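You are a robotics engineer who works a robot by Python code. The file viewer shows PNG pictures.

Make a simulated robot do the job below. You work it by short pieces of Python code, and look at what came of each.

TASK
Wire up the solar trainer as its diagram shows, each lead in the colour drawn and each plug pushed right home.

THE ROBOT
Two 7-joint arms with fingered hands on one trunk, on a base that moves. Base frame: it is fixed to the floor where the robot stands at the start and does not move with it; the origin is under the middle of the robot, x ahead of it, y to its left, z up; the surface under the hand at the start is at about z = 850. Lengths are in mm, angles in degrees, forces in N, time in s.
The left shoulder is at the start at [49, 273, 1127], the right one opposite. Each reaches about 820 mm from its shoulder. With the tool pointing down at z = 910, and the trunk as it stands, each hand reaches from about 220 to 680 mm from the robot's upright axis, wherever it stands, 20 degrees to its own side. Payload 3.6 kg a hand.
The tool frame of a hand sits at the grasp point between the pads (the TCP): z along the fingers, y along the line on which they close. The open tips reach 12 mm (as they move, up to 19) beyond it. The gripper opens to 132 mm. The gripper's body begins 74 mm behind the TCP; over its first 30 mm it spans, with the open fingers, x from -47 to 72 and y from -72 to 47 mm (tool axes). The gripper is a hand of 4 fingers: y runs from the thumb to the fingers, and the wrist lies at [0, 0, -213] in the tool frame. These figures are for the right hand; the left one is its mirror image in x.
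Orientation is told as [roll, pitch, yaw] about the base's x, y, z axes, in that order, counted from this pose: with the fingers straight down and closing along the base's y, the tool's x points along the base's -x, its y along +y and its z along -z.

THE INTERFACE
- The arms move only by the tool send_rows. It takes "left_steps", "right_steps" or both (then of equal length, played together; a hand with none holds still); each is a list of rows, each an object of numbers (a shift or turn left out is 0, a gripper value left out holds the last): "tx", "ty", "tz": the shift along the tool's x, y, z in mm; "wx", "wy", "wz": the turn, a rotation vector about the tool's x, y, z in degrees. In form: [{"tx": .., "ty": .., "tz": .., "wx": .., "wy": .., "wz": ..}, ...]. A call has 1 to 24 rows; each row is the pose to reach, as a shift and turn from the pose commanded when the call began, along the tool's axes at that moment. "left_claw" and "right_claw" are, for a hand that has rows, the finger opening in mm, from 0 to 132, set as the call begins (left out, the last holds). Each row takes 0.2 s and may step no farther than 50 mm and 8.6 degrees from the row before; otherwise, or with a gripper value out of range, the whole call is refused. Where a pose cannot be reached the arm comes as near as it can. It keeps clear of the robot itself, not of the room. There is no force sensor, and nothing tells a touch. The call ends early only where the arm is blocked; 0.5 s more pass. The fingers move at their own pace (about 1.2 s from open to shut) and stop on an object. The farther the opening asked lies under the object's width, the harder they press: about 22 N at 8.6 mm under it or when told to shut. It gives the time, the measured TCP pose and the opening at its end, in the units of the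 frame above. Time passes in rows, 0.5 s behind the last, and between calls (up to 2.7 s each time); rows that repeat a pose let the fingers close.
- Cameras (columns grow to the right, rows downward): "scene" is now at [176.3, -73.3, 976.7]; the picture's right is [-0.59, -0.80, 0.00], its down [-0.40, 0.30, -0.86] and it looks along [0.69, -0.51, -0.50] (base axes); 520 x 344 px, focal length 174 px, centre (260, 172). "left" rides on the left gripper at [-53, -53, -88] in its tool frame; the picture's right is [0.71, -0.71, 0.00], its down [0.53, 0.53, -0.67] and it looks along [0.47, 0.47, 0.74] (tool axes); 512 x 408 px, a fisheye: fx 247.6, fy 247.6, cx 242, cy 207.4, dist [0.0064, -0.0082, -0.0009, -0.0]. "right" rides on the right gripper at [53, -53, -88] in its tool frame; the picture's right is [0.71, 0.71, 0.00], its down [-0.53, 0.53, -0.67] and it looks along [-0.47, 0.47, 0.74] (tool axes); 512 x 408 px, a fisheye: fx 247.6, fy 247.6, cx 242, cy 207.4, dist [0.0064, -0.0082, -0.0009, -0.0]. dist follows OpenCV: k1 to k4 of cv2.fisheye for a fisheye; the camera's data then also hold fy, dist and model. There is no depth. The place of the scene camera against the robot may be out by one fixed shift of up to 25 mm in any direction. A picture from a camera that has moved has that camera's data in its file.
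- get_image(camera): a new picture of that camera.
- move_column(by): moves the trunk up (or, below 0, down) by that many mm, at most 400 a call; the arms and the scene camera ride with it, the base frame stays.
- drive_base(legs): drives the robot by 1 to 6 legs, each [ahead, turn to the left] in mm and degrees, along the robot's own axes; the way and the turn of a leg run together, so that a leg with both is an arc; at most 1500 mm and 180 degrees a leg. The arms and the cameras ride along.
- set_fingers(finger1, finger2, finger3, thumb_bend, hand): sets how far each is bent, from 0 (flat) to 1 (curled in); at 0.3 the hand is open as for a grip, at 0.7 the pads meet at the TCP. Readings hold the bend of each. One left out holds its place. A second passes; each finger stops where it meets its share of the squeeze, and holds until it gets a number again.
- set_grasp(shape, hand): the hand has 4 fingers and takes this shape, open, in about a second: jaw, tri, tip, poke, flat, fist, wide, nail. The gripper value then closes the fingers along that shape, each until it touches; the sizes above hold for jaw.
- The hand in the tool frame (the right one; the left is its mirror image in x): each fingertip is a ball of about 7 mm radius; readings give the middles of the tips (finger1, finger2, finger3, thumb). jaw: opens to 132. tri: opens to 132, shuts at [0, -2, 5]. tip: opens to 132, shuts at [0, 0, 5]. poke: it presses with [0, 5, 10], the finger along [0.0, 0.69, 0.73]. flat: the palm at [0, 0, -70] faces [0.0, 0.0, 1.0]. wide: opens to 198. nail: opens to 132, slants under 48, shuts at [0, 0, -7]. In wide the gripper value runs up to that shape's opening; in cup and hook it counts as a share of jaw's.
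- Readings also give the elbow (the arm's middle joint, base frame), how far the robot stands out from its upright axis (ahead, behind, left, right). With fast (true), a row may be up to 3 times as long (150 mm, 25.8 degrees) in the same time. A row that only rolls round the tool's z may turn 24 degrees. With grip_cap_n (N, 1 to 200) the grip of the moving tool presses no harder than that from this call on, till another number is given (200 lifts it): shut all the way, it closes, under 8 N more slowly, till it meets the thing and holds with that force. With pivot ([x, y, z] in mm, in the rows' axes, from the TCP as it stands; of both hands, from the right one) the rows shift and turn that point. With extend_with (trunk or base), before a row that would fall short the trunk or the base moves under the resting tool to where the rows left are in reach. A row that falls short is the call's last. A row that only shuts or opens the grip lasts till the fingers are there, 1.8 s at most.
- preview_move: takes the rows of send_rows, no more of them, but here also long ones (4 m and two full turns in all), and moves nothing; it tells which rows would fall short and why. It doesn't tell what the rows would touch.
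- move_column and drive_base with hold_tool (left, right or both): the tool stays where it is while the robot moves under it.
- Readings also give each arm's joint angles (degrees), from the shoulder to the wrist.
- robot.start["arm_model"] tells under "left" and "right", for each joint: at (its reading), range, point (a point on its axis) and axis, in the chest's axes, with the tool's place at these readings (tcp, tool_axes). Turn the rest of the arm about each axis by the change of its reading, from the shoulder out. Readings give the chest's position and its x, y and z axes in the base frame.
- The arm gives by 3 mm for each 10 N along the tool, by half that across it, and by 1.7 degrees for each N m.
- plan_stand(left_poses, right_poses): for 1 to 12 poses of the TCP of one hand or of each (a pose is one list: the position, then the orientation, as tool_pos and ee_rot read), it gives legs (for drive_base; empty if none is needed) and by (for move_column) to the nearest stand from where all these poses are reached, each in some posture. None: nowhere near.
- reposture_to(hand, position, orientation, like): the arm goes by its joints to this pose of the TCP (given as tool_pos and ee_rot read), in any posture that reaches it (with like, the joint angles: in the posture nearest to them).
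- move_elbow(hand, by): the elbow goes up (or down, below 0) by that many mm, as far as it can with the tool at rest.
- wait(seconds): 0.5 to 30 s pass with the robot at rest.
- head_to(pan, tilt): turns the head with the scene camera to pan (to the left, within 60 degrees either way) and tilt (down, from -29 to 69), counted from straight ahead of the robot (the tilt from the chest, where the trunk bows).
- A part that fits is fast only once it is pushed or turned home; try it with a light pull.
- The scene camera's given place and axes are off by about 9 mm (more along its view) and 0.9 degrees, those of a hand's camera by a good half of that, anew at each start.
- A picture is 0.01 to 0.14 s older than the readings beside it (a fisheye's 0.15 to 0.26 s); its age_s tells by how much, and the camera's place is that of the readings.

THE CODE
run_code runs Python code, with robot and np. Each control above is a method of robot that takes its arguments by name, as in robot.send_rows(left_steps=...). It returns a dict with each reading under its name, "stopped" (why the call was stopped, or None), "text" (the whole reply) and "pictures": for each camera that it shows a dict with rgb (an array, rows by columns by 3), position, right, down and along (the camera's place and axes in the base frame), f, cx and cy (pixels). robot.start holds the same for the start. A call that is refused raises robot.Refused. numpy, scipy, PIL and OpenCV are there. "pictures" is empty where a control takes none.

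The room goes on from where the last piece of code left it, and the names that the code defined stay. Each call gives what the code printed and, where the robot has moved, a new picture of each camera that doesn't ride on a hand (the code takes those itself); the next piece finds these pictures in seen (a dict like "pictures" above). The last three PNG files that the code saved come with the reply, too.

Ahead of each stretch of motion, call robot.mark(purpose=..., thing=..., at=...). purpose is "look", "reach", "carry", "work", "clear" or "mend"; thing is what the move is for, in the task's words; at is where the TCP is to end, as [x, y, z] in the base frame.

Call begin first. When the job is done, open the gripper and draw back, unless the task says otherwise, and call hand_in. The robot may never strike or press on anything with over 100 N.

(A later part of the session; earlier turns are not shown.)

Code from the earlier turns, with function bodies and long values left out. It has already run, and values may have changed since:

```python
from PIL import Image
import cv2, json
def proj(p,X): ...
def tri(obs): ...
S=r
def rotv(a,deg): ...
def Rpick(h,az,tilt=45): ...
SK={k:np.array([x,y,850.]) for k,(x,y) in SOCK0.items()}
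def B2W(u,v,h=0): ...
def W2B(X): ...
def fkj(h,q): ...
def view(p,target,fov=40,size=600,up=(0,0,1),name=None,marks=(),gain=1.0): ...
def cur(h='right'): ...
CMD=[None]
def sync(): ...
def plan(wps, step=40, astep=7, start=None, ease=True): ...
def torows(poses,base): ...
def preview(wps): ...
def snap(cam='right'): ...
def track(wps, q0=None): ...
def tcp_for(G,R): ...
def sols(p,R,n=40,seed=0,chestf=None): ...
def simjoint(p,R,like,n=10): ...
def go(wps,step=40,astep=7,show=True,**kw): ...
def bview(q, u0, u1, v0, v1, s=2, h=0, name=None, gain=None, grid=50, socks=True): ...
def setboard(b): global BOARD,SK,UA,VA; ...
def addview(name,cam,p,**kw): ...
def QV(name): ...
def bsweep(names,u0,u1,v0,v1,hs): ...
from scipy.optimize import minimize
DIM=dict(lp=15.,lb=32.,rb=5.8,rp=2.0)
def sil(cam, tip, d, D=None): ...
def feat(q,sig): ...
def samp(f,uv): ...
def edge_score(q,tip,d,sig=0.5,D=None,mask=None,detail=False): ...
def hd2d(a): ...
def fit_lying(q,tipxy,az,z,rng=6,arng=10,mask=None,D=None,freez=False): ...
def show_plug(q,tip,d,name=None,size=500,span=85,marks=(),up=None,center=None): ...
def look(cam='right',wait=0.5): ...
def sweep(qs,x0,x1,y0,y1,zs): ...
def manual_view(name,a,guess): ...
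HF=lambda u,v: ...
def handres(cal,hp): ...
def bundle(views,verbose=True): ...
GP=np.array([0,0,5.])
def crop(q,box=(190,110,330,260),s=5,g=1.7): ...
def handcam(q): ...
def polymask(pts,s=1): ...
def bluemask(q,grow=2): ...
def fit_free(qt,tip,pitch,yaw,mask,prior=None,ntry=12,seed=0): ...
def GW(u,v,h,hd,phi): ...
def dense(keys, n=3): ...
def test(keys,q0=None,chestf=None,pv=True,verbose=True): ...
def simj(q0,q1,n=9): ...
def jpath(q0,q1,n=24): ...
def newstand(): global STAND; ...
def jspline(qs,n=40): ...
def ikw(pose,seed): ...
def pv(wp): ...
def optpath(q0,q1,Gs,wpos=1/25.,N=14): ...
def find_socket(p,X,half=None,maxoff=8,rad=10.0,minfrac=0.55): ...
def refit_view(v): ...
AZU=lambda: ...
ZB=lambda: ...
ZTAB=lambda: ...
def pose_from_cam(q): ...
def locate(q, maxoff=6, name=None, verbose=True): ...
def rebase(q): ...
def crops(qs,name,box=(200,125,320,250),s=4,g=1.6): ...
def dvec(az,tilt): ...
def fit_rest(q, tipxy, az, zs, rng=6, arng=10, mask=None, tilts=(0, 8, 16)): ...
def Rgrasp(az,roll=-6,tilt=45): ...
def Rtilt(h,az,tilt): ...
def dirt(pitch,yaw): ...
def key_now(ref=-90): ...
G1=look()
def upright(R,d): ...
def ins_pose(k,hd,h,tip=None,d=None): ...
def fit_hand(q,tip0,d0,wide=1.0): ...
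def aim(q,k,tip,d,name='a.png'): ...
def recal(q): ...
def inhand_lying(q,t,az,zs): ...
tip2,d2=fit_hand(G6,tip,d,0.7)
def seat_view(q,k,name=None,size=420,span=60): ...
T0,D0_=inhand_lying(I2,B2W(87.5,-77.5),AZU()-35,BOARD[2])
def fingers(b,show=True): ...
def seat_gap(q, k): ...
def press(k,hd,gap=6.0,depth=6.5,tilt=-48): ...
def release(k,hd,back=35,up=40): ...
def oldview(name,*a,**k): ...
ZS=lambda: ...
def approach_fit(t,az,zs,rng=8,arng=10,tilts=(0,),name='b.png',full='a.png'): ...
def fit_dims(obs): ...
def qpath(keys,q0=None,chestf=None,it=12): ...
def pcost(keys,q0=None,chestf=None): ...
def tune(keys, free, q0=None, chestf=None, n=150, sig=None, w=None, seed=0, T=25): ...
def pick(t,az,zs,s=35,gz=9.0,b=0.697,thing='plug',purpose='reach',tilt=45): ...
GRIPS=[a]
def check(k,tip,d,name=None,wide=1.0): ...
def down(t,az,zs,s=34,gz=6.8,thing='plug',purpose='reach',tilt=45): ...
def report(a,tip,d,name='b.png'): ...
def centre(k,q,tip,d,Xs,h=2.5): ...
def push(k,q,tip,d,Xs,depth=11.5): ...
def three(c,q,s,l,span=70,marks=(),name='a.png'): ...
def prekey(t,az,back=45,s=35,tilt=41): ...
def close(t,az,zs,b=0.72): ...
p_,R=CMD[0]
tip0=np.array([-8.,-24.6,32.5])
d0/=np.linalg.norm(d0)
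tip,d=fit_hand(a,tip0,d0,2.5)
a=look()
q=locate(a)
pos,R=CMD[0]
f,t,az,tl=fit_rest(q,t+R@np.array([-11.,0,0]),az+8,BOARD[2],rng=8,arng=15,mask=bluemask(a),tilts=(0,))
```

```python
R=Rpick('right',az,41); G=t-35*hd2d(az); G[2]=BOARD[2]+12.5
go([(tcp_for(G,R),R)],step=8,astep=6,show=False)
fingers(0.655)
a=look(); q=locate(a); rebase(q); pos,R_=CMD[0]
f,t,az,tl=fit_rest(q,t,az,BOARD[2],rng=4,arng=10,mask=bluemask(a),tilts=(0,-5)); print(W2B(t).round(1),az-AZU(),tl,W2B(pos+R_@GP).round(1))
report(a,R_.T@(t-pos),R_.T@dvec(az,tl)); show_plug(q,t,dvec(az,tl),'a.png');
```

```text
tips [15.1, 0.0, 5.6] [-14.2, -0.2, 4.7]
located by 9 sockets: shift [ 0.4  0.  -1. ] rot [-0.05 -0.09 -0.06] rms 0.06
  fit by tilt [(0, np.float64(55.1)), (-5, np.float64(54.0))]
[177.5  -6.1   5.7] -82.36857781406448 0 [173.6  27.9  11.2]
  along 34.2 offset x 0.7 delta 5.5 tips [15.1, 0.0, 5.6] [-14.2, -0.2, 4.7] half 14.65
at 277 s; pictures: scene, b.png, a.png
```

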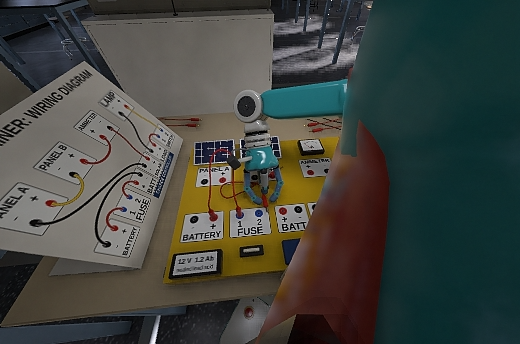

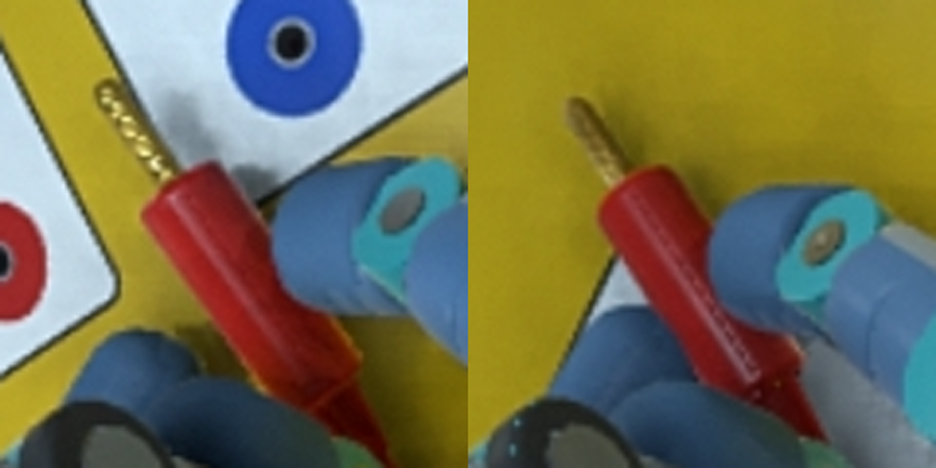

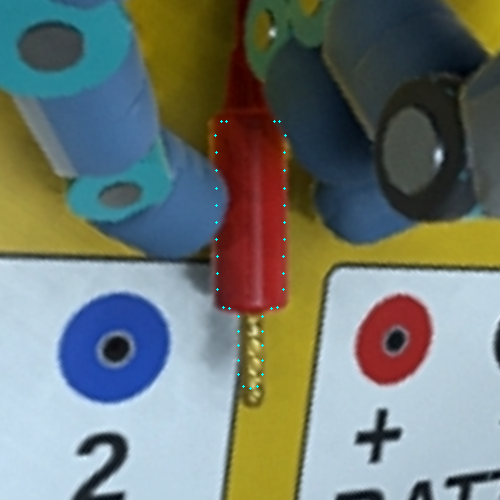

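```python
def fit_rest(q,tipxy,az,zs,rng=6,arng=10,mask=None,tilts=(0,8,16),verbose=True):
    # plug resting on a surface at height zs: flat, tipped onto its pin (tilt>0) or rocked back on its rear rim (tilt<0)
    out=[]
    for tl in tilts:
        zf=zs+DIM['rb']*np.cos(np.radians(tl))+DIM['lb']*np.sin(np.radians(max(0,-tl))); c0=np.array(tipxy[:2])-DIM['lp']*hd2d(az)[:2]
        if tl<0: # keep the start on the same line of sight
            cam=q['position']; c0=(cam+(np.r_[c0,zs+DIM['rb']]-cam)*(zf-cam[2])/(zs+DIM['rb']-cam[2]))[:2]
        def sc(x,sig):
            d=dvec(x[2]*2,tl); return -edge_score(q,np.r_[x[:2],zf]+DIM['lp']*d,d,sig,None,mask)
        best=sorted([(sc(x,1.0),i,x) for i,x in enumerate(np.array([c0[0]+dx,c0[1]+dy,(az+da)/2]) for dx in np.arange(-rng,rng+.1,2) for dy in np.arange(-rng,rng+.1,2) for da in np.arange(-arng,arng+.1,5))],key=lambda t:t[0])
        r=min((minimize(sc,x,args=(0.4,),method='Nelder-Mead',options=dict(initial_simplex=x+np.vstack([0*x,np.eye(3)]),xatol=.02,fatol=.005)) for _,_,x in best[:4]),key=lambda r:r.fun)
        d=dvec(r.x[2]*2,tl); out.append((-r.fun,np.r_[r.x[:2],zf]+DIM['lp']*d,r.x[2]*2,tl))
    if verbose: print('  fit by tilt',[(o[3],float(round(o[0],1))) for o in out])
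    return max(out,key=lambda o:o[0])
f,t2,az2,tl=fit_rest(q,t,az,BOARD[2],rng=4,arng=10,mask=bluemask(a),tilts=(0,-4,-8,-12,-16,-20)); print(W2B(t2).round(1),az2-AZU(),tl)
report(a,R_.T@(t2-pos),R_.T@dvec(az2,tl)); show_plug(q,t2,dvec(az2,tl),'a.png',size=700);
```

```text
fit by tilt [(0, 55.1), (-4, 53.7), (-8, 56.2), (-12, 55.9), (-16, 55.6), (-20, 54.7)]
[174.5  -5.8  12.1] -86.38521596589834 -8
  along 33.5 offset x 1.3 delta 3.8 tips [15.1, 0.0, 5.6] [-14.2, -0.2, 4.7] half 14.65
at 277 s; pictures: b.png, a.png
```

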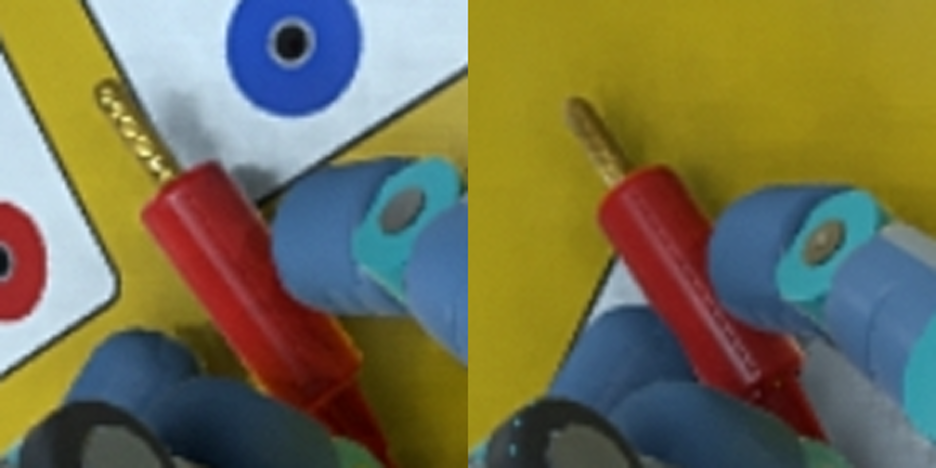

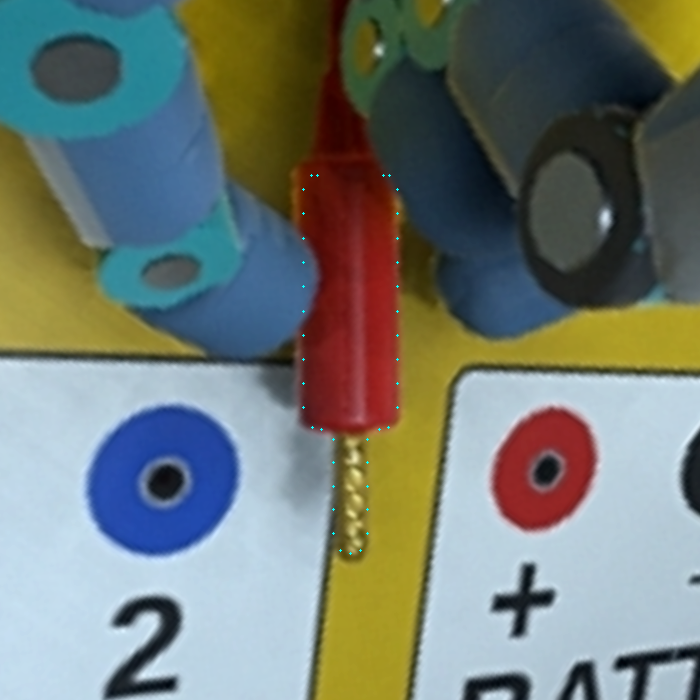

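```python
l=snap('left'); s=snap('scene')
def tloc(x,near=None):
    # local correction of a far camera by the sockets it sees
    return locate(x,verbose=True)
l=locate(l); s=locate(s)
c=B2W(175,10,10); three(c,q,s,l,span=45,marks=[SK['F2'],SK['BATT+']])
for tl in (0,-10,-20,-30):
  for dz in (0,4,8):
    f,t2,az2,_=fit_rest(q,t,az,BOARD[2]+dz,rng=6,arng=10,mask=bluemask(a),tilts=(tl,),verbose=False); print(tl,dz,round(f,1),W2B(t2).round(1),round(az2-AZU()))
```

```text
located by 9 sockets: shift [ 0.5 -0.4 -0.1] rot [0.1  0.01 0.02] rms 0.04
located by 8 sockets: shift [ 0.1  1.8 -0.8] rot [-0.1  -0.13  0.06] rms 0.09
0 0 55.1 [177.5  -6.1   5.7] -82
0 4 54.3 [176.4  -4.9   9.7] -80
0 8 53.2 [173.3  -4.6  13.7] -83
-10 0 55.5 [173.5  -5.6  13.7] -88
-10 4 55.1 [171.6  -4.4  17.7] -87
-10 8 52.0 [169.5  -3.   21.7] -86
-20 0 54.7 [169.7  -3.2  21.2] -92
-20 4 49.4 [167.7  -2.2  25.2] -91
-20 8 44.7 [165.4  -1.3  29.2] -91
-30 0 54.6 [165.8  -0.   28.1] -98
-30 4 49.6 [163.8   1.   32.1] -97
-30 8 43.5 [161.8   1.9  36.1] -97
at 277 s; pictures: a.png
```

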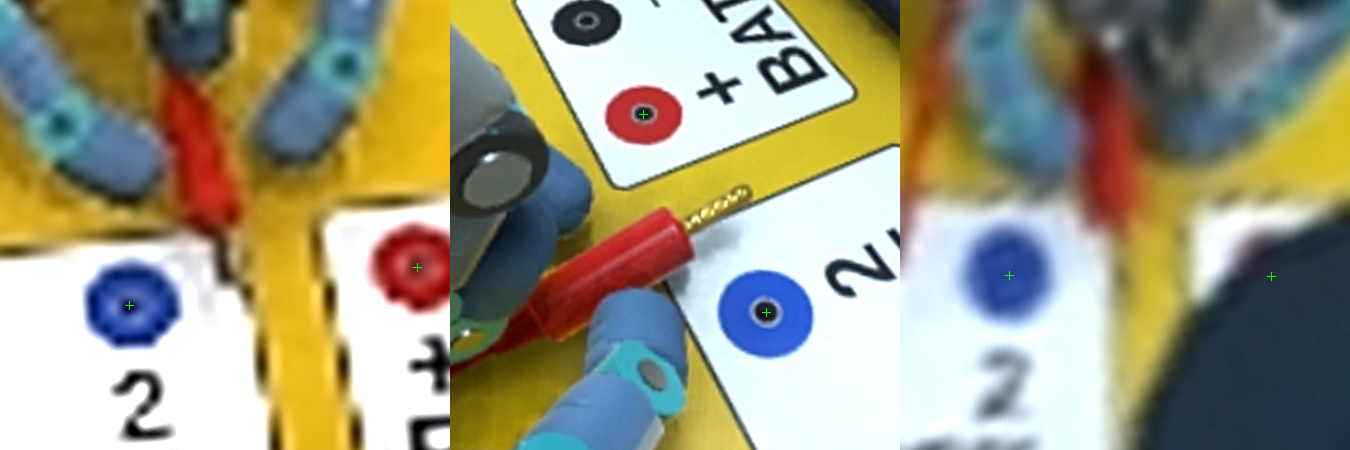

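```python
fv=lambda x:2*np.degrees(np.arctan(45/np.linalg.norm(c-x['position'])))
vs=view(s,c,fv(s),450)[1]; vq=view(q,c,fv(q),450)[1]; vl=view(l,c,fv(l),450,up=VA)[1]
for n,ps,pq,pl in (('tip',(228,281),(750-450,190),None),('front',(210,217),(680-450,234),(1112-900,215)),('rear',(183,108),(540-450,315),(1100-900,85))):
    X,e=tri([(vs,*ps),(vq,*pq)]); print(n,W2B(X).round(1),e)
    if pl: X,e=tri([(vl,*pl),(vq,*pq)]); print('   left',W2B(X).round(1),e)
```

```text
tip [173.1  -5.2  15.4] [array([-1.3,  1. ]), array([-1.3, -1. ])]
front [171.8  10.8  12.3] [array([-1.4,  1.2]), array([-1.5, -1.2])]
   left [169.1  11.8  16.6] [array([ 0.2, -0. ]), array([0.1, 0.2])]
rear [170.7  40.9   5.5] [array([ 0., -0.]), array([0., 0.])]
   left [195.9  41.6 -46.3] [array([ 2. , -1.7]), array([1.8, 0.9])]
at 277 s; pictures: none, as the robot has not moved
```

```python
p_,R=CMD[0]
go([(p_-2.0*UA+[0,0,-2.0],R)],step=4,show=False)
fingers(0.697)
a=look(); q=locate(a); s=locate(snap('scene')); pos,R_=pose_from_cam(q); print('G',W2B(pos+R_@GP).round(1))
f,t2,az2,tl=fit_rest(q,B2W(177,-6,5.7),az,BOARD[2],rng=4,arng=10,mask=bluemask(a),tilts=(-8,-12,-16)); print(W2B(t2).round(1),az2-AZU(),tl)
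report(a,R_.T@(t2-pos),R_.T@dvec(az2,tl)); GRIPS.append(a)
vs=view(s,c,fv(s),450,gain=1.6); vq=view(q,c,fv(q),450,gain=1.3)
for im,vv in (vs,vq):
    for u,v in proj(vv,sil(vv['position'],t2,dvec(az2,tl))[0]): cv2.circle(im,(int(round(u)),int(round(v))),1,(0,255,255),-1)
Image.fromarray(np.hstack([vs[0],vq[0]])).save('a.png')
```

```text
tips [9.9, -0.3, 7.1] [-9.2, 0.2, 7.2]
located by 7 sockets: shift [-0.1  0.7  0.3] rot [ 0.    0.01 -0.03] rms 0.02
located by 7 sockets: shift [ 0.1  1.8 -0.9] rot [-0.11 -0.14  0.05] rms 0.06
G [171.6  27.9   9.9]
  fit by tilt [(-8, 53.4), (-12, 53.1), (-16, 52.0)]
[178.   -6.3  12.1] -81.54947141714453 -8
  along 34.7 offset x -1.3 delta 2.6 tips [11.5, 0.0, 6.8] [-9.2, 0.2, 7.2] half 10.35
at 280 s; pictures: scene, b.png, a.png
```

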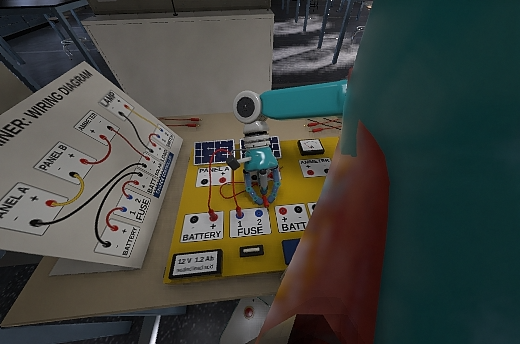

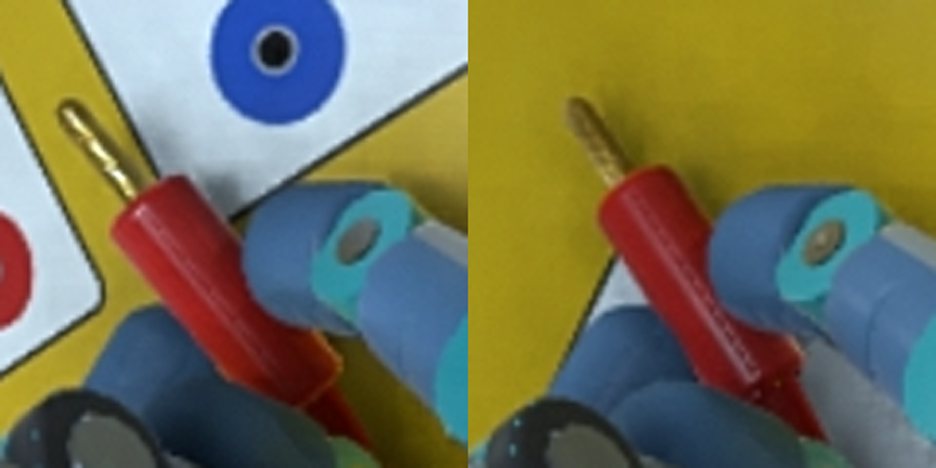

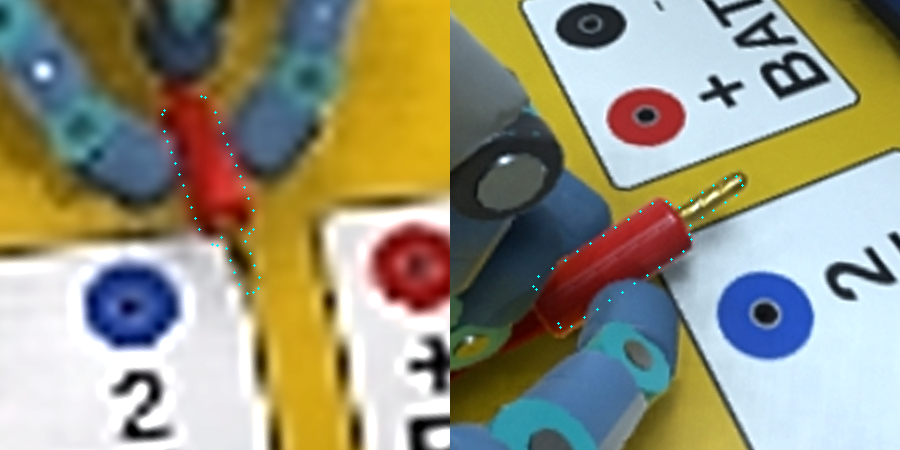

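```python
d=R_.T@dvec(az2-2,-10); tip=R_.T@(t2-pos); cam=handcam(a)['position']; tip=cam+(tip-cam)*(1-1.5/130); TIP,DIR=tip,d
print(TIP.round(1),DIR.round(3),'psi',np.degrees(np.arctan2(-d[1],d[2])).round(1))
rebase(q); k0=tuple(key_now(-180)); k='F2'
for hd in (-160,-145):
    keys=[k0,(171,26,45,-185,12),(165,16,68,(hd-185)/2,55),(157,3,60,hd-2,92),(154,0,46,hd,102),(154,0,24,hd,102)]
    qs,e=test(keys,pv=False)
```

```text
[ -2.3 -27.9  24.7] [-0.015 -0.859  0.513] psi 59.2
err 0.0 margin [60. 56. 70. 15. 98. 21. 61.] maxstep 11.0 end [ -6.  33. -77. 103. -56. -85. 111.] elb [ 203. -424. 1120.]
err 0.1 margin [58. 60. 70. 14. 98. 21. 64.] maxstep 13.0 end [ -8.  40. -77. 106. -61. -70. 108.] elb [ 220. -456. 1142.]
at 280 s; pictures: none, as the robot has not moved
```

```python
hd=-158
keys=[k0,(171,26,45,-185,12),(165,16,68,-172,55),(157,3,60,hd-2,92)]
wp=dense(keys)+[ins_pose(k,hd,10)]
robot.mark(purpose="carry",thing="red lead to FUSE 2",at=list(wp[-1][0].round()))
go(wp,step=22,astep=7)
a,q,tip,d,Xs=check(k,TIP,DIR); GRIPS.append(a); s=locate(snap('scene'))
pos,R_=pose_from_cam(q); c=SK[k]+[0,0,15]
vs=view(s,c,fv(s),450,gain=1.8,marks=[SK[k]]); l=locate(snap('left')); vl=view(l,c,fv(l),450,gain=1.4,up=VA,marks=[SK[k]])
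for im,vv in (vs,vl):
    for u,v in proj(vv,sil(vv['position'],pos+R_@tip,R_@d)[0]): cv2.circle(im,(int(round(u)),int(round(v))),1,(0,255,255),-1)
Image.fromarray(np.hstack([vs[0],vl[0]])).save('a.png'); print('camera',W2B(q['position']).round())
```

```text
t 284.0 stop None pos [249.4, -133.2, 895.9] [59.0, 1.1, -67.6] q [-15.9, 32.8, -68.3, 107.6, -64.3, -76.5, 105.2] elb [164.6, -455.5, 1126.3] chest [-64.0, -89.7, 1394.1] [-60.2, -92.3, 39.6]
  meas-cmd [ 0.2 -2.3 -1.2] [0.2 0.2 0.3]
located by 5 sockets: shift [-0.4  0.8 -1. ] rot [0.04 0.01 0.07] rms 0.04
in hand: tip [ -1.4 -29.7  22.9] moved [ 1.  -1.8 -1.8] pitch 4.0 yaw 1.0 score 57.5
pin - hole [-2.53 -0.39  8.01] lean [-4.4 -0.4]
  tips [11.5, 0.0, 6.8] [-9.2, 0.2, 7.2]
located by 6 sockets: shift [ 0.1  1.4 -0.7] rot [-0.11 -0.16  0.02] rms 0.08
located by 11 sockets: shift [ 0.5 -0.6 -0.2] rot [ 0.11 -0.    0.02] rms 0.07
camera [ 173. -119.   42.]
at 285 s; pictures: scene, b.png, a.png
```

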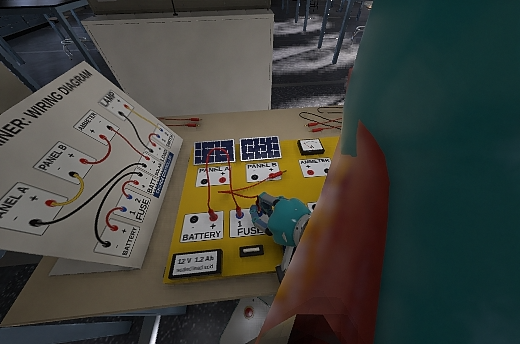

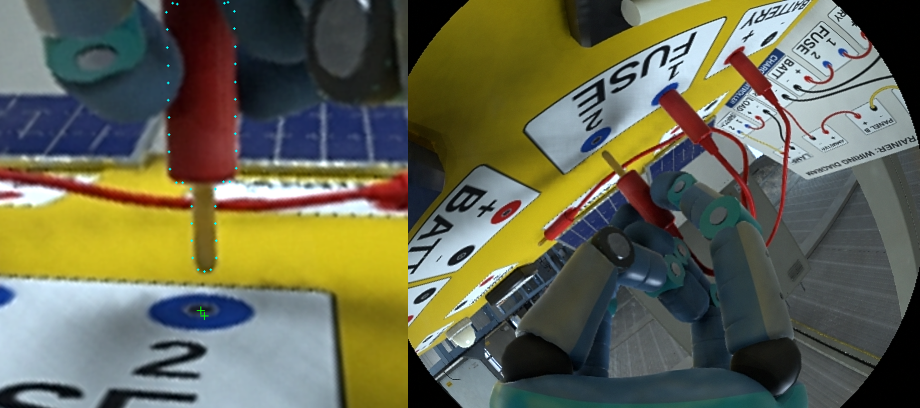

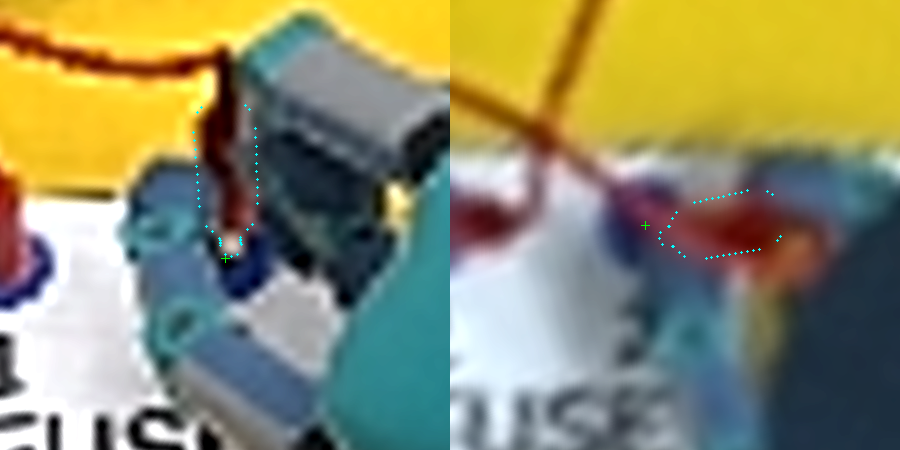

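```python
def centre(k,q,tip,d,Xs,h=2.0,psimax=58):
    rebase(q); R=upright(CMD[0][1],d)
    ps=np.degrees(np.arccos(-R[2,2]))
    if ps>psimax:
        ax=np.cross(R[:,2],[0,0,-1.]); R=rotv(ax,ps-psimax)@R
    robot.mark(purpose="work",thing="plug into "+k,at=list((Xs+[0,0,-11.5]-R@tip).round()))
    go([(Xs+[0,0,h]-R@tip,R)],step=5,astep=3,show=False)
centre(k,q,tip,d,Xs)
a,q,tip,d,Xs=check(k,tip,d)
```

```text
located by 5 sockets: shift [-1.4 -0.1 -0.5] rot [-0.01 -0.03  0.13] rms 0.05
in hand: tip [ -1.6 -28.9  23.7] moved [-0.3  0.8  0.8] pitch -2.4 yaw -0.8 score 56.9
pin - hole [1.99 0.24 2.24] lean [-1.9 -1.8]
  tips [11.5, 0.0, 6.8] [-9.2, 0.2, 7.2]
at 287 s; pictures: scene, b.png
```

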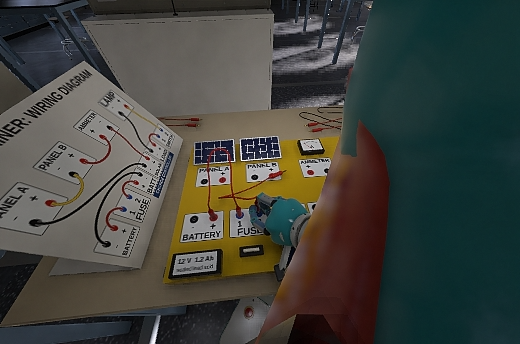

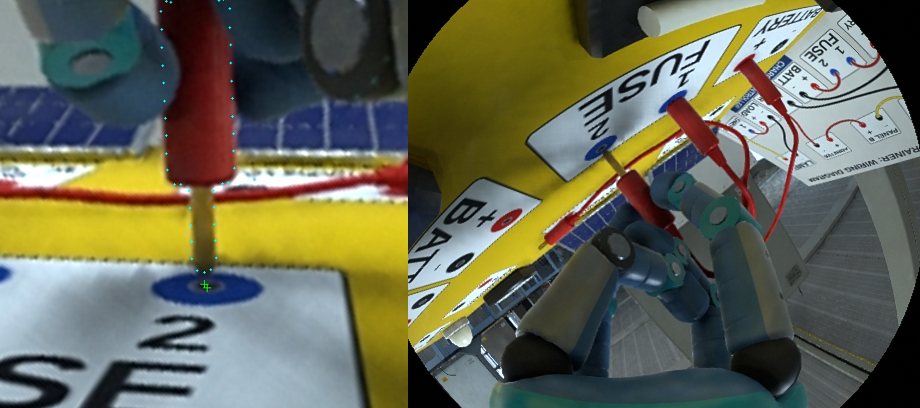

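```python
def probe(k,q,tip,Xs,depth=2.8,gain=0.75,extra=(0,0)):
    pos,R=pose_from_cam(q); e=pos+R@tip-Xs; p_,Rc=CMD[0]
    p1=p_-gain*np.r_[e[:2],0]+np.r_[extra,0]-[0,0,max(0,e[2]-1.0)]; p2=p1-[0,0,min(e[2],1.0)+depth]
    go([(p1,Rc),(p2,Rc)],step=2,show=False)
    a=look(); q2=locate(a); pos2,R2=pose_from_cam(q2)
    print('  pin - hole if rigid',(pos2+R2@tip-Xs).round(1),'tips',S['right_fingertips'][0],S['right_fingertips'][2])
    ims=[]
    for qq,(pp,RR) in ((q,(pos,R)),(q2,(pos2,R2))):
        c=Xs+[0,0,8]; im,vq=view(qq,c,2*np.degrees(np.arctan(17/np.linalg.norm(c-qq['position']))),480)
        g=min(2.5,235/max(np.percentile(im.max(2),97),1)); im=np.clip(im*float(g),0,255).astype(np.uint8)
        for u,v in proj(vq,sil(qq['position'],pp+RR@tip,RR@d)[0]): cv2.circle(im,(int(round(u)),int(round(v))),1,(0,255,255),-1)
        for th in np.radians(np.arange(0,360,30)):
            u,v=proj(vq,Xs+2.2*np.array([np.cos(th),np.sin(th),0])); cv2.circle(im,(int(round(u)),int(round(v))),1,(0,255,0),-1)
        ims.append(im)
    Image.fromarray(np.hstack(ims)).save('b.png'); return a,q2
a,q2=probe(k,q,tip,Xs)
```

```text
located by 4 sockets: shift [ 0.1  0.9 -0.5] rot [0.01 0.   0.08] rms 0.05
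  pin - hole if rigid [ 0.1 -0.4 -2.8] tips [11.5, 0.0, 6.8] [-9.2, 0.2, 7.2]
at 289 s; pictures: scene, b.png
```

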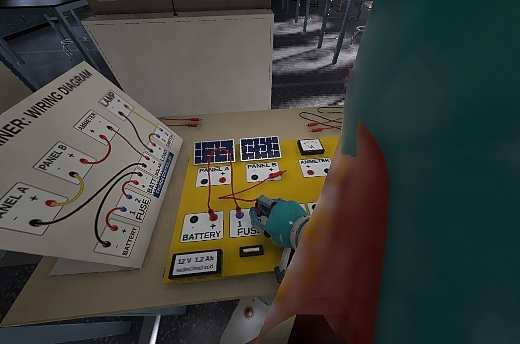

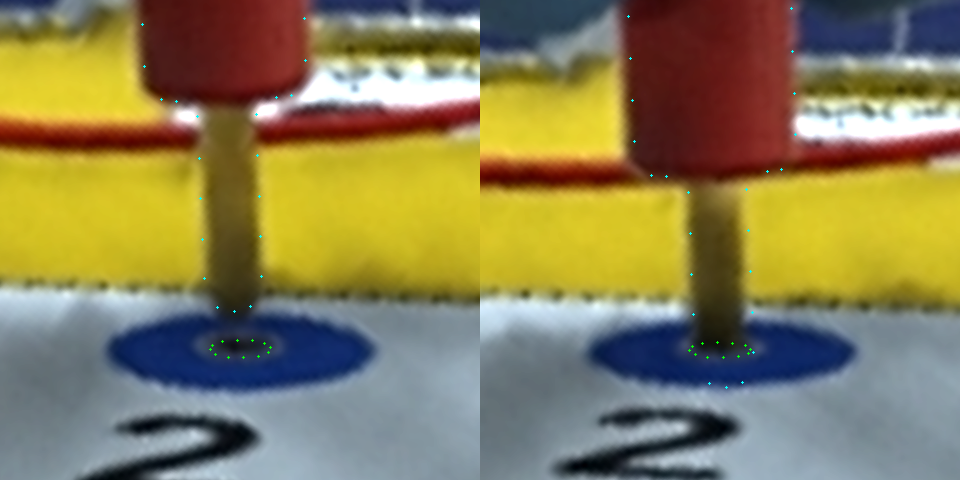

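```python
def push(k,q,tip,Xs,depth=12.0):
    pos,R=pose_from_cam(q); e=pos+R@tip-Xs; p_,Rc=CMD[0]
    go([(p_-[0,0,e[2]+depth],Rc)],step=4,show=False)
    a=look(); q2=locate(a); pos2,R2=pose_from_cam(q2); print('  pin - hole if rigid',(pos2+R2@tip-Xs).round(1),'tips',S['right_fingertips'][0],S['right_fingertips'][2],'camera',W2B(q2['position']).round())
    seat_view(q2,k,'b.png',size=500); return a,q2
a,q=push(k,q2,tip,Xs,12)
```

```text
located by 4 sockets: shift [-0.4  0.3 -0.2] rot [0.02 0.01 0.02] rms 0.03
  pin - hole if rigid [ 0.1 -0.1 -9.9] tips [10.1, 0.6, 7.1] [-10.2, 0.0, 6.4] camera [ 171. -118.   24.]
at 291 s; pictures: scene, b.png
```

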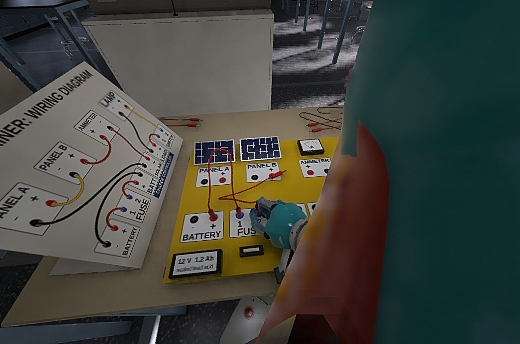

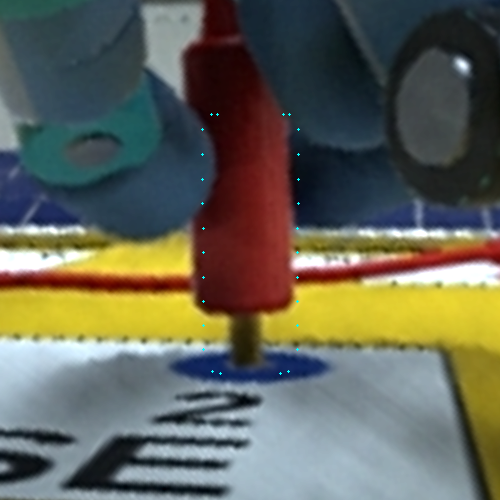

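```python
rebase(q); CMD[0]=(CMD[0][0]-[0,0,1.8],CMD[0][1])
q=press(k,hd,gap=6.7)
seat_view(q,k,'b.png',size=500);
```

```text
tips [18.9, -0.1, 5.5] [-18.0, 0.2, 5.1]
  tips [7.7, 0.2, 5.2] [-7.0, -0.5, 4.0]
located by 6 sockets: shift [-0.2  1.1 -0.6] rot [-0.02 -0.    0.03] rms 0.05
  give [-0.3  0.7  5. ] tips [6.3, 0.3, 3.8] [-7.0, -0.5, 4.0]
at 297 s; pictures: scene, b.png
```

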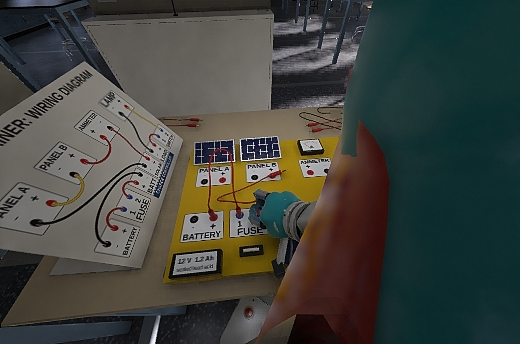

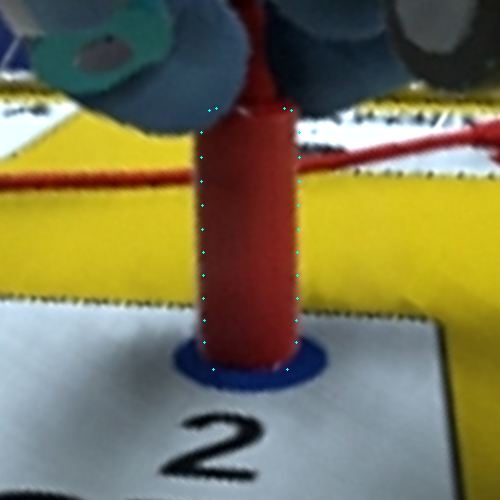

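```python
q=release(k,hd)
im=seat_view(q,k,size=400)
l=locate(snap('left')); s=locate(snap('scene'))
Image.fromarray(np.hstack([bview(x,40,340,-40,210,s=1.6,h=5) for x in (l,s)]+[im])).save('a.png')
```

```text
located by 11 sockets: shift [-1.4  1.   0.3] rot [-0.04 -0.02  0.  ] rms 0.16
located by 10 sockets: shift [ 0.5 -0.5 -0.2] rot [0.11 0.   0.02] rms 0.06
located by 6 sockets: shift [-0.1  1.4 -0.6] rot [-0.12 -0.17  0.04] rms 0.07
at 301 s; pictures: scene, a.png
```

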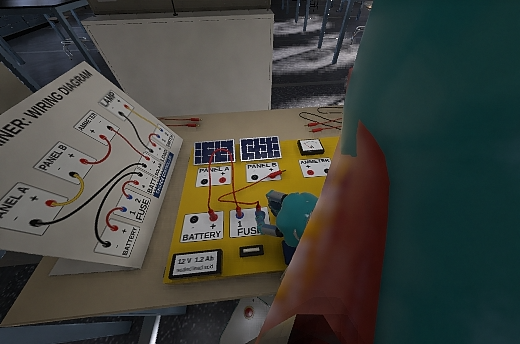

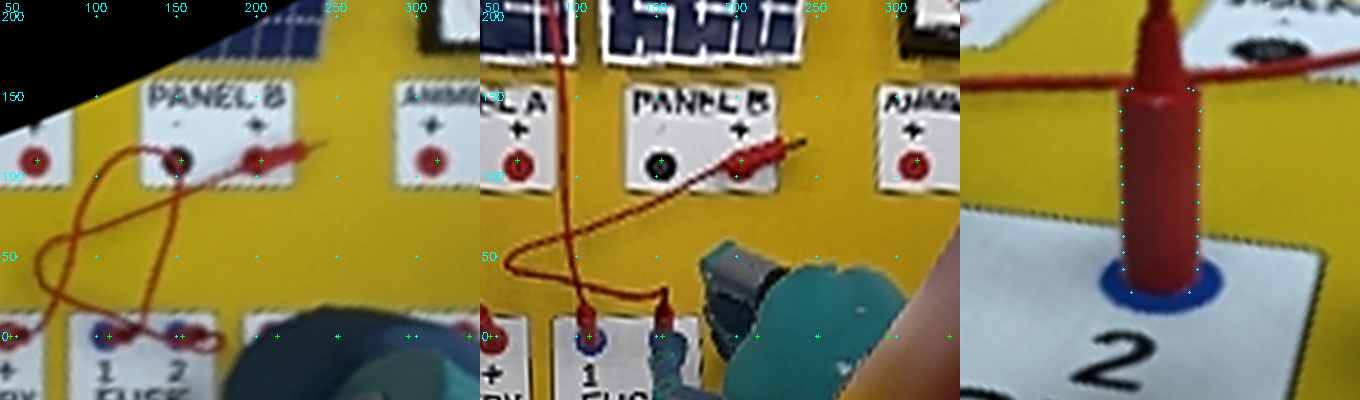

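```python
CAMT=handcam(a)['position']
def dpinch(tip,d,x0=0.0):
    # how far the plug's axis lies outside the line between the fingertips, taking it as centred between them
    n=np.cross(tip-CAMT,d); e=np.array([0,d[2],-d[1]]); e/=np.linalg.norm(e)
    return ((CAMT-GP-np.array([x0,0,0]))@n)/(e@n)
nz=lambda v:np.array(v)/np.linalg.norm(v)
g1=fit_hand(G1,np.array([-2,-23.,31]),nz([-.05,-.707,.707]),2)
for n,tp,dd in (('G1 held',*g1),('I2 held',T0,D0_),('I4 held',tip2,d2),('table lost',np.array([0.6,-23.3,30.1]),nz([-0.013,-0.71,0.704])),('last lost',np.array([-6.1,-24,35.4]),nz([-0.161,-0.694,0.702])),('.73 held',np.array([-2.6,-26,31.3]),nz([-0.047,-0.764,0.644])),('F2 held',tip,d)):
    print(n,dpinch(tp,dd).round(1))
t=B2W(245,121,5.7); az=AZU()+19
f,t,az,tl=fit_rest(l,t,az,BOARD[2],rng=4,arng=10,tilts=(0,)); print(W2B(t).round(1),az-AZU())
k0=tuple(key_now(-150)); k1=prekey(t,az,42,tilt=42); print(np.round(k0),np.round(k1))
keys=[k0,(212,5,85,-135,70),(215,68,80,-100,28),k1]
K=tune(keys,{(i,c):10 for i in (1,2) for c in (3,4)},n=80)
qs,e=test(K,pv=False)
```

```text
in hand: tip [ -1.2 -24.7  29.6] moved [ 0.8 -1.7 -1.4] pitch 4.8 yaw 0.6 score 49.2
G1 held 3.3
I2 held 2.4
I4 held 4.1
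table lost 3.4
last lost 4.7
.73 held 1.7
F2 held -0.0
  fit by tilt [(0, 75.6)]
[237.6 118.9   5.7] 15.29151486812603
[ 174.  -27.   71. -158.   93.] [177. 102.  40. -89.   3.]
cost 27.0 -> 25.5 in 79
[[ 174.  -27.   71. -158.   93.]
 [ 212.    5.   85. -133.   82.]
 [ 215.   68.   80. -102.   34.]
 [ 177.  102.   40.  -89.    3.]]
err 0.0 margin [47. 61. 47.  7. 91. 24. 81.] maxstep 12.0 end [  52.   38. -100.   87.   73.  -91.   18.] elb [ 413. -238. 1245.]
at 301 s; pictures: none, as the robot has not moved
```

```python
t=B2W(241,120,5.7); az=AZU()+17
K[-1]=prekey(t,az,42,s=30,tilt=44)
robot.mark(purpose="reach",thing="second plug of the red lead",at=list(GW(*K[-1])[0].round()))
fingers(0.65)
go(dense(K),step=28,astep=7.5)
t,az,tl=approach_fit(t,az,BOARD[2],rng=6,arng=10,tilts=(0,-6,8))
```

```text
tips [14.9, 0.2, 4.5] [-14.9, 0.1, 5.3]
t 306.0 stop None pos [348.7, -182.3, 894.4] [-43.8, 0.1, 2.3] q [45.7, 39.0, -91.7, 87.7, 66.7, -97.9, 15.3] elb [401.8, -258.4, 1223.9] chest [-63.0, -89.4, 1393.2] [-60.2, -92.3, 39.6]
  meas-cmd [ 0.9 -0.4  1.4] [ 0.2  0.1 -0.1]
located by 4 sockets: shift [ 0.2  0.2 -0.2] rot [ 0.03 -0.01  0.05] rms 0.04
  fit by tilt [(0, 59.0), (-6, 57.5), (8, 58.9)]
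plug tip [243.7 121.3   5.7] heading 16.7 tilt 0
at 307 s; pictures: scene, b.png
```

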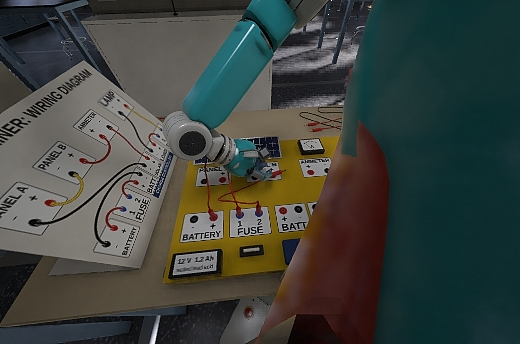

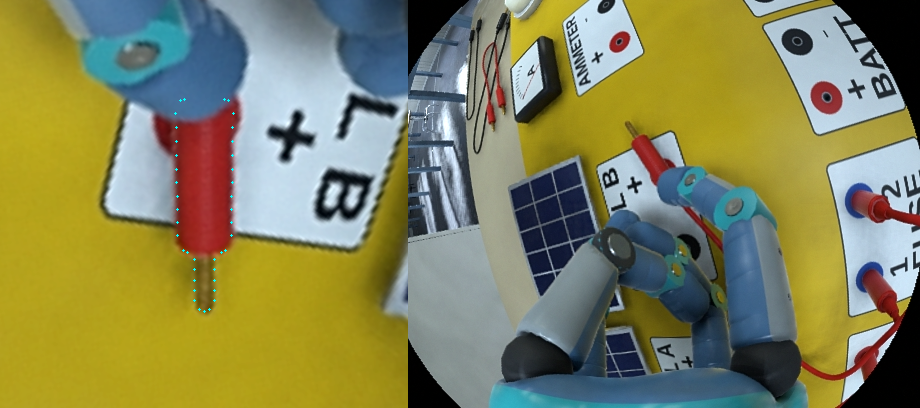

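```python
def inhand(a,t,az,zs,tilts=(0,-5,-10),rng=4,arng=10):
    q=locate(recal(a),verbose=False) if zs>BOARD[2]-5 else recal(a)
    f,t2,az2,tl=fit_rest(q,t,az,zs,rng=rng,arng=arng,mask=bluemask(a),tilts=tilts); pos,R=pose_from_cam(q)
    tip,d=R.T@(t2-pos),R.T@dvec(az2,tl); print('  tip in tool',tip.round(1),'dir',d.round(3),'G over surface',round((pos+R@GP)[2]-zs,1),'tilt',tl)
    report(a,tip,d); return tip,d,q
def report(a,tip,d,name='b.png'):
    v=tip-GP; o=v-(v@d)*d; f=S['right_fingertips']
    print('  along',round(v@d,1),'offset x',o[0].round(1),'dpinch',round(dpinch(tip,d),1),'psi',np.degrees(np.arctan2(-d[1],d[2])).round(),'tips',f[0],f[2],'half',round((f[0][0]-f[2][0])/2,2))
    im=a['rgb'][125:245,180:300]; g=min(3.5,235/max(np.percentile(im.max(2),90),1))
    im=cv2.resize(np.clip(im*float(g),0,255).astype(np.uint8),None,fx=4,fy=4,interpolation=cv2.INTER_CUBIC)
    for u,w in (proj(handcam(a),sil(CAMT,tip,d)[0])-[180,125]+0.5)*4: cv2.circle(im,(int(u),int(w)),1,(0,255,255),-1)
    g=min(2.0,235/max(np.percentile(a['rgb'].max(2),97),1)); full=cv2.resize(np.clip(a['rgb']*float(g),0,255).astype(np.uint8),(602,480),interpolation=cv2.INTER_CUBIC)
    Image.fromarray(np.hstack([im,full])).save(name)
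def down(t,az,zs,s=29,gz=8.2,thing='plug',purpose='reach',tilt=44):
    R=Rpick('right',az,tilt); G=t-s*hd2d(az); G[2]=zs+gz
    robot.mark(purpose=purpose,thing=thing,at=list(tcp_for(G,R).round()))
    go([(tcp_for(G+[0,0,11],R)-4*R[:,2],R),(tcp_for(G,R),R)],step=12,show=False)
    a=look(); return (a,)+inhand(a,t,az,zs)
a,tip,d,q=down(t,az,BOARD[2],thing='second plug of the red lead')
```

```text
fit by tilt [(0, 49.6), (-5, 50.9), (-10, 50.5)]
  tip in tool [ -0.5 -21.5  24. ] dir [ 0.01  -0.778  0.629] G over surface 8.4 tilt -5
  along 28.7 offset x -0.8 dpinch -0.3 psi 51.0 tips [14.9, 0.2, 4.5] [-14.9, 0.1, 5.3] half 14.9
at 309 s; pictures: scene, b.png
```

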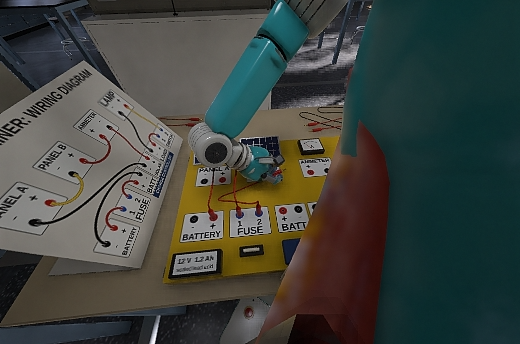

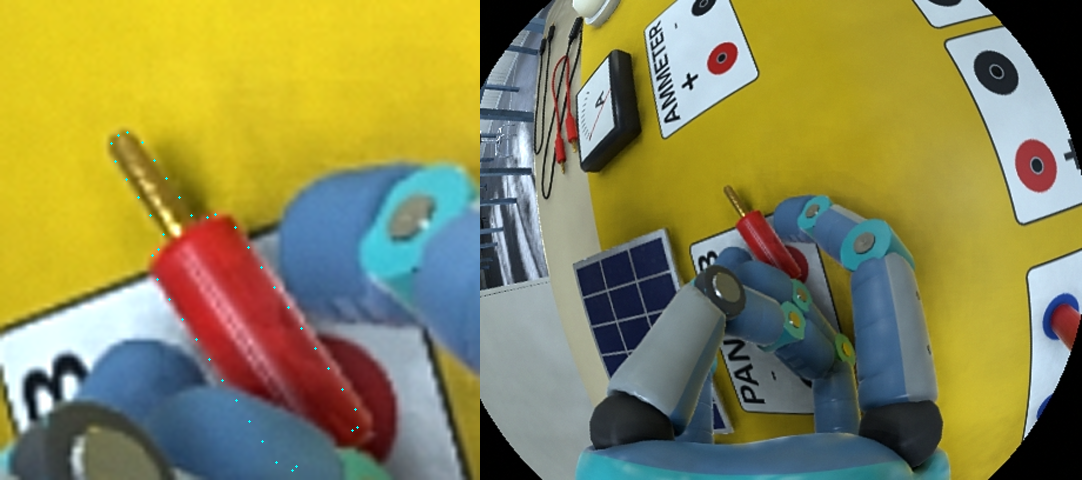

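```python
fingers(0.697); a=look(); TIP,DIR,q=inhand(a,t,az,BOARD[2]); GRIPS.append(a)
```

```text
tips [11.4, 0.1, 7.0] [-9.9, -0.3, 6.8]
  fit by tilt [(0, 41.8), (-5, 43.9), (-10, 43.2)]
  tip in tool [ -0.8 -21.5  25.4] dir [-0.023 -0.775  0.631] G over surface 9.4 tilt -5
  along 29.6 offset x -0.1 dpinch 2.0 psi 51.0 tips [11.1, -0.1, 6.0] [-10.7, -0.4, 5.5] half 10.9
at 311 s; pictures: scene, b.png
```

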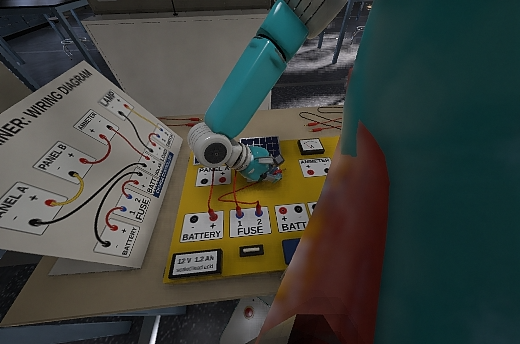

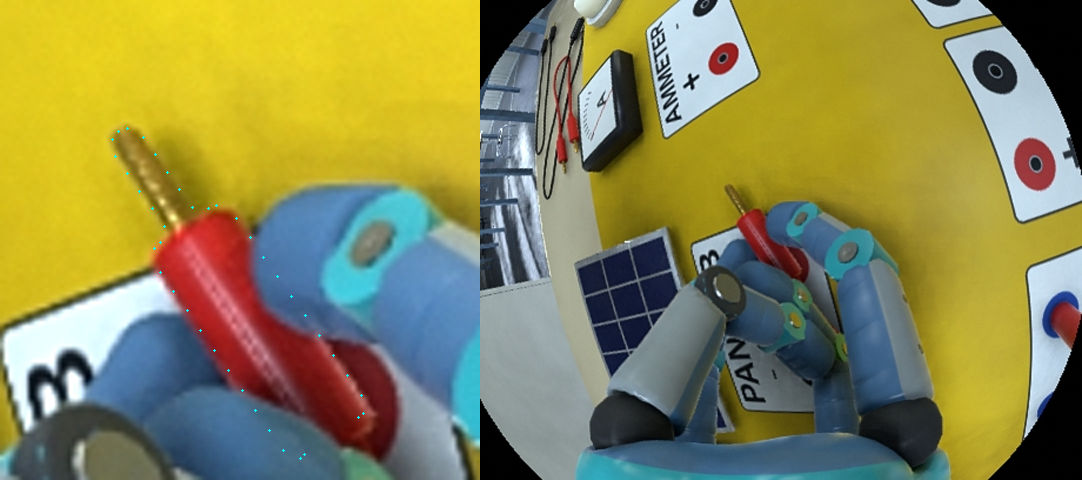

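```python
rebase(q); k='BATT+'; hd=-125; k0=tuple(key_now())
keys=[k0,(219,108,45,-90,6),(228,70,72,-102,40),(218,15,58,-120,85),(213,0,42,hd,96)]
K=tune(keys,{(i,c):8 for i in (2,3) for c in (3,4)},n=60); test(K,pv=False)
wp=dense(K[:-1])+[ins_pose(k,hd,9)]
robot.mark(purpose="carry",thing="red lead to BATT plus",at=list(wp[-1][0].round()))
go(wp,step=22,astep=7)
a,q,tip,d,Xs=check(k,TIP,DIR); GRIPS.append(a); print(dpinch(tip,d))
```

```text
cost 22.1 -> 21.8 in 59
[[ 216.  113.    9.  -88.    1.]
 [ 219.  108.   45.  -90.    6.]
 [ 228.   70.   72. -103.   39.]
 [ 218.   15.   58. -124.   84.]
 [ 213.    0.   42. -125.   95.]]
err 0.1 margin [49. 71. 52. 11. 98. 25. 70.] maxstep 15.0 end [-17.  58. -71. 117. -63. -47. 102.] elb [ 239. -528. 1215.]
t 314.9 stop None pos [236.6, -193.2, 887.6] [50.9, 1.4, -34.9] q [-22.5, 56.0, -63.9, 114.4, -67.5, -41.3, 103.7] elb [214.0, -534.0, 1216.2] chest [-63.1, -89.7, 1394.3] [-60.2, -92.3, 39.6]
  meas-cmd [-1.2 -1.1 -4.6] [0.1 0.  0. ]
located by 6 sockets: shift [ 0.1 -0.6 -0.9] rot [ 0.05  0.03 -0.01] rms 0.07
in hand: tip [ -2.  -25.1  19.3] moved [-1.2 -3.6 -6.1] pitch 12.6 yaw -2.0 score 51.8
pin - hole [-3.96 -6.6   6.61] lean [ -5.5 -11.2]
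  tips [10.2, -0.2, 6.3] [-9.9, 0.4, 6.1]
1.0806687719547674
at 316 s; pictures: scene, b.png
```

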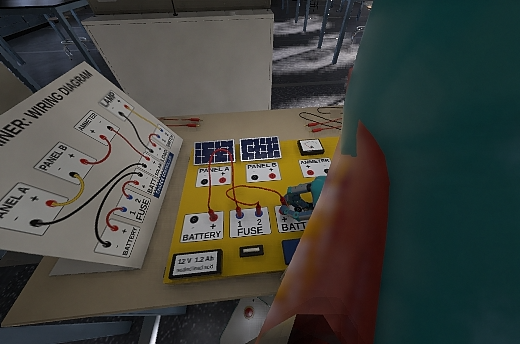

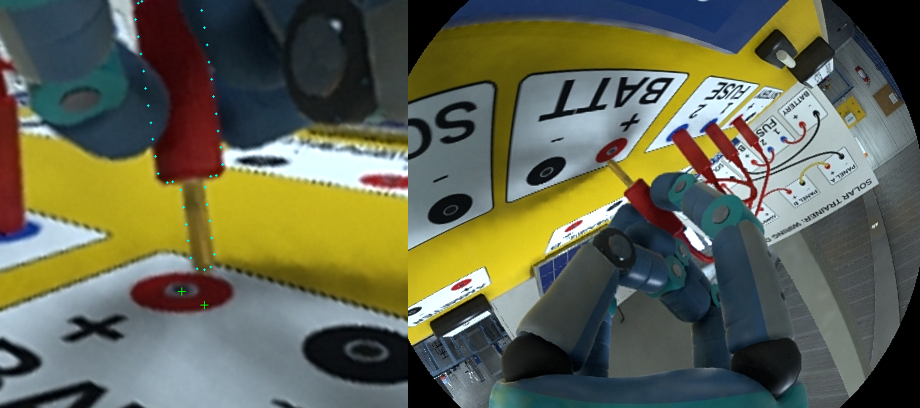

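```python
centre(k,q,tip,d,Xs,h=2.5,psimax=56)
a,q,tip,d,Xs=check(k,tip,d); print('camera',W2B(q['position']).round())
```

```text
located by 5 sockets: shift [-0.3  1.  -0.2] rot [-0.03  0.09 -0.07] rms 0.07
in hand: tip [ -1.2 -25.9  17.7] moved [ 0.8 -0.9 -1.6] pitch 2.1 yaw 0.6 score 55.8
pin - hole [-1.55 -0.44  3.06] lean [-5.5 -7.7]
  tips [10.2, -0.2, 6.3] [-9.9, 0.4, 6.1]
camera [289. -87.  38.]
at 317 s; pictures: scene, b.png
```

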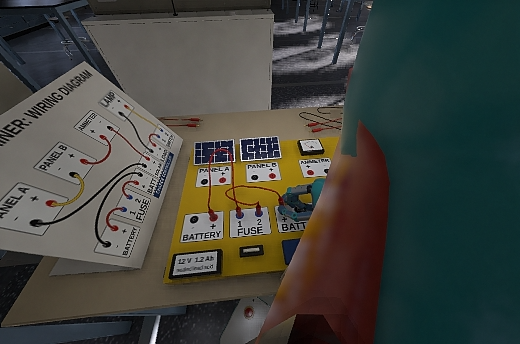

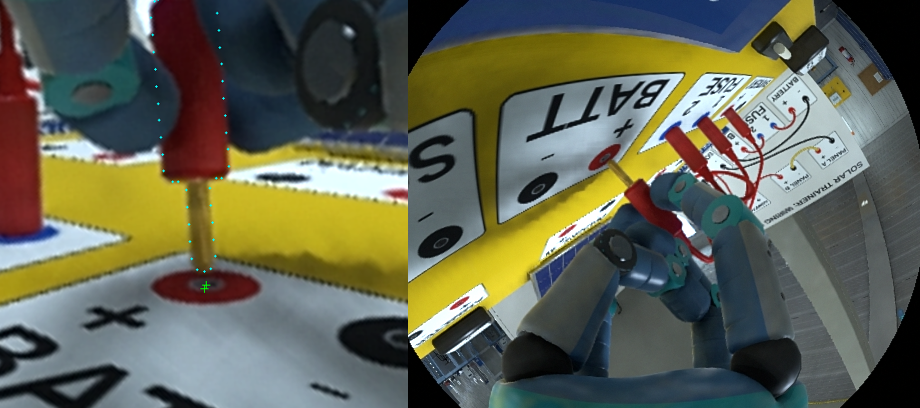

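```python
a,q2=probe(k,q,tip,Xs,depth=2.8,gain=0.6)
```

```text
located by 5 sockets: shift [-1.1  0.9  0.1] rot [-0.01  0.05  0.1 ] rms 0.1
  pin - hole if rigid [-0.2  0.2 -3. ] tips [10.2, -0.2, 6.3] [-9.9, 0.4, 6.1]
at 319 s; pictures: scene, b.png
```

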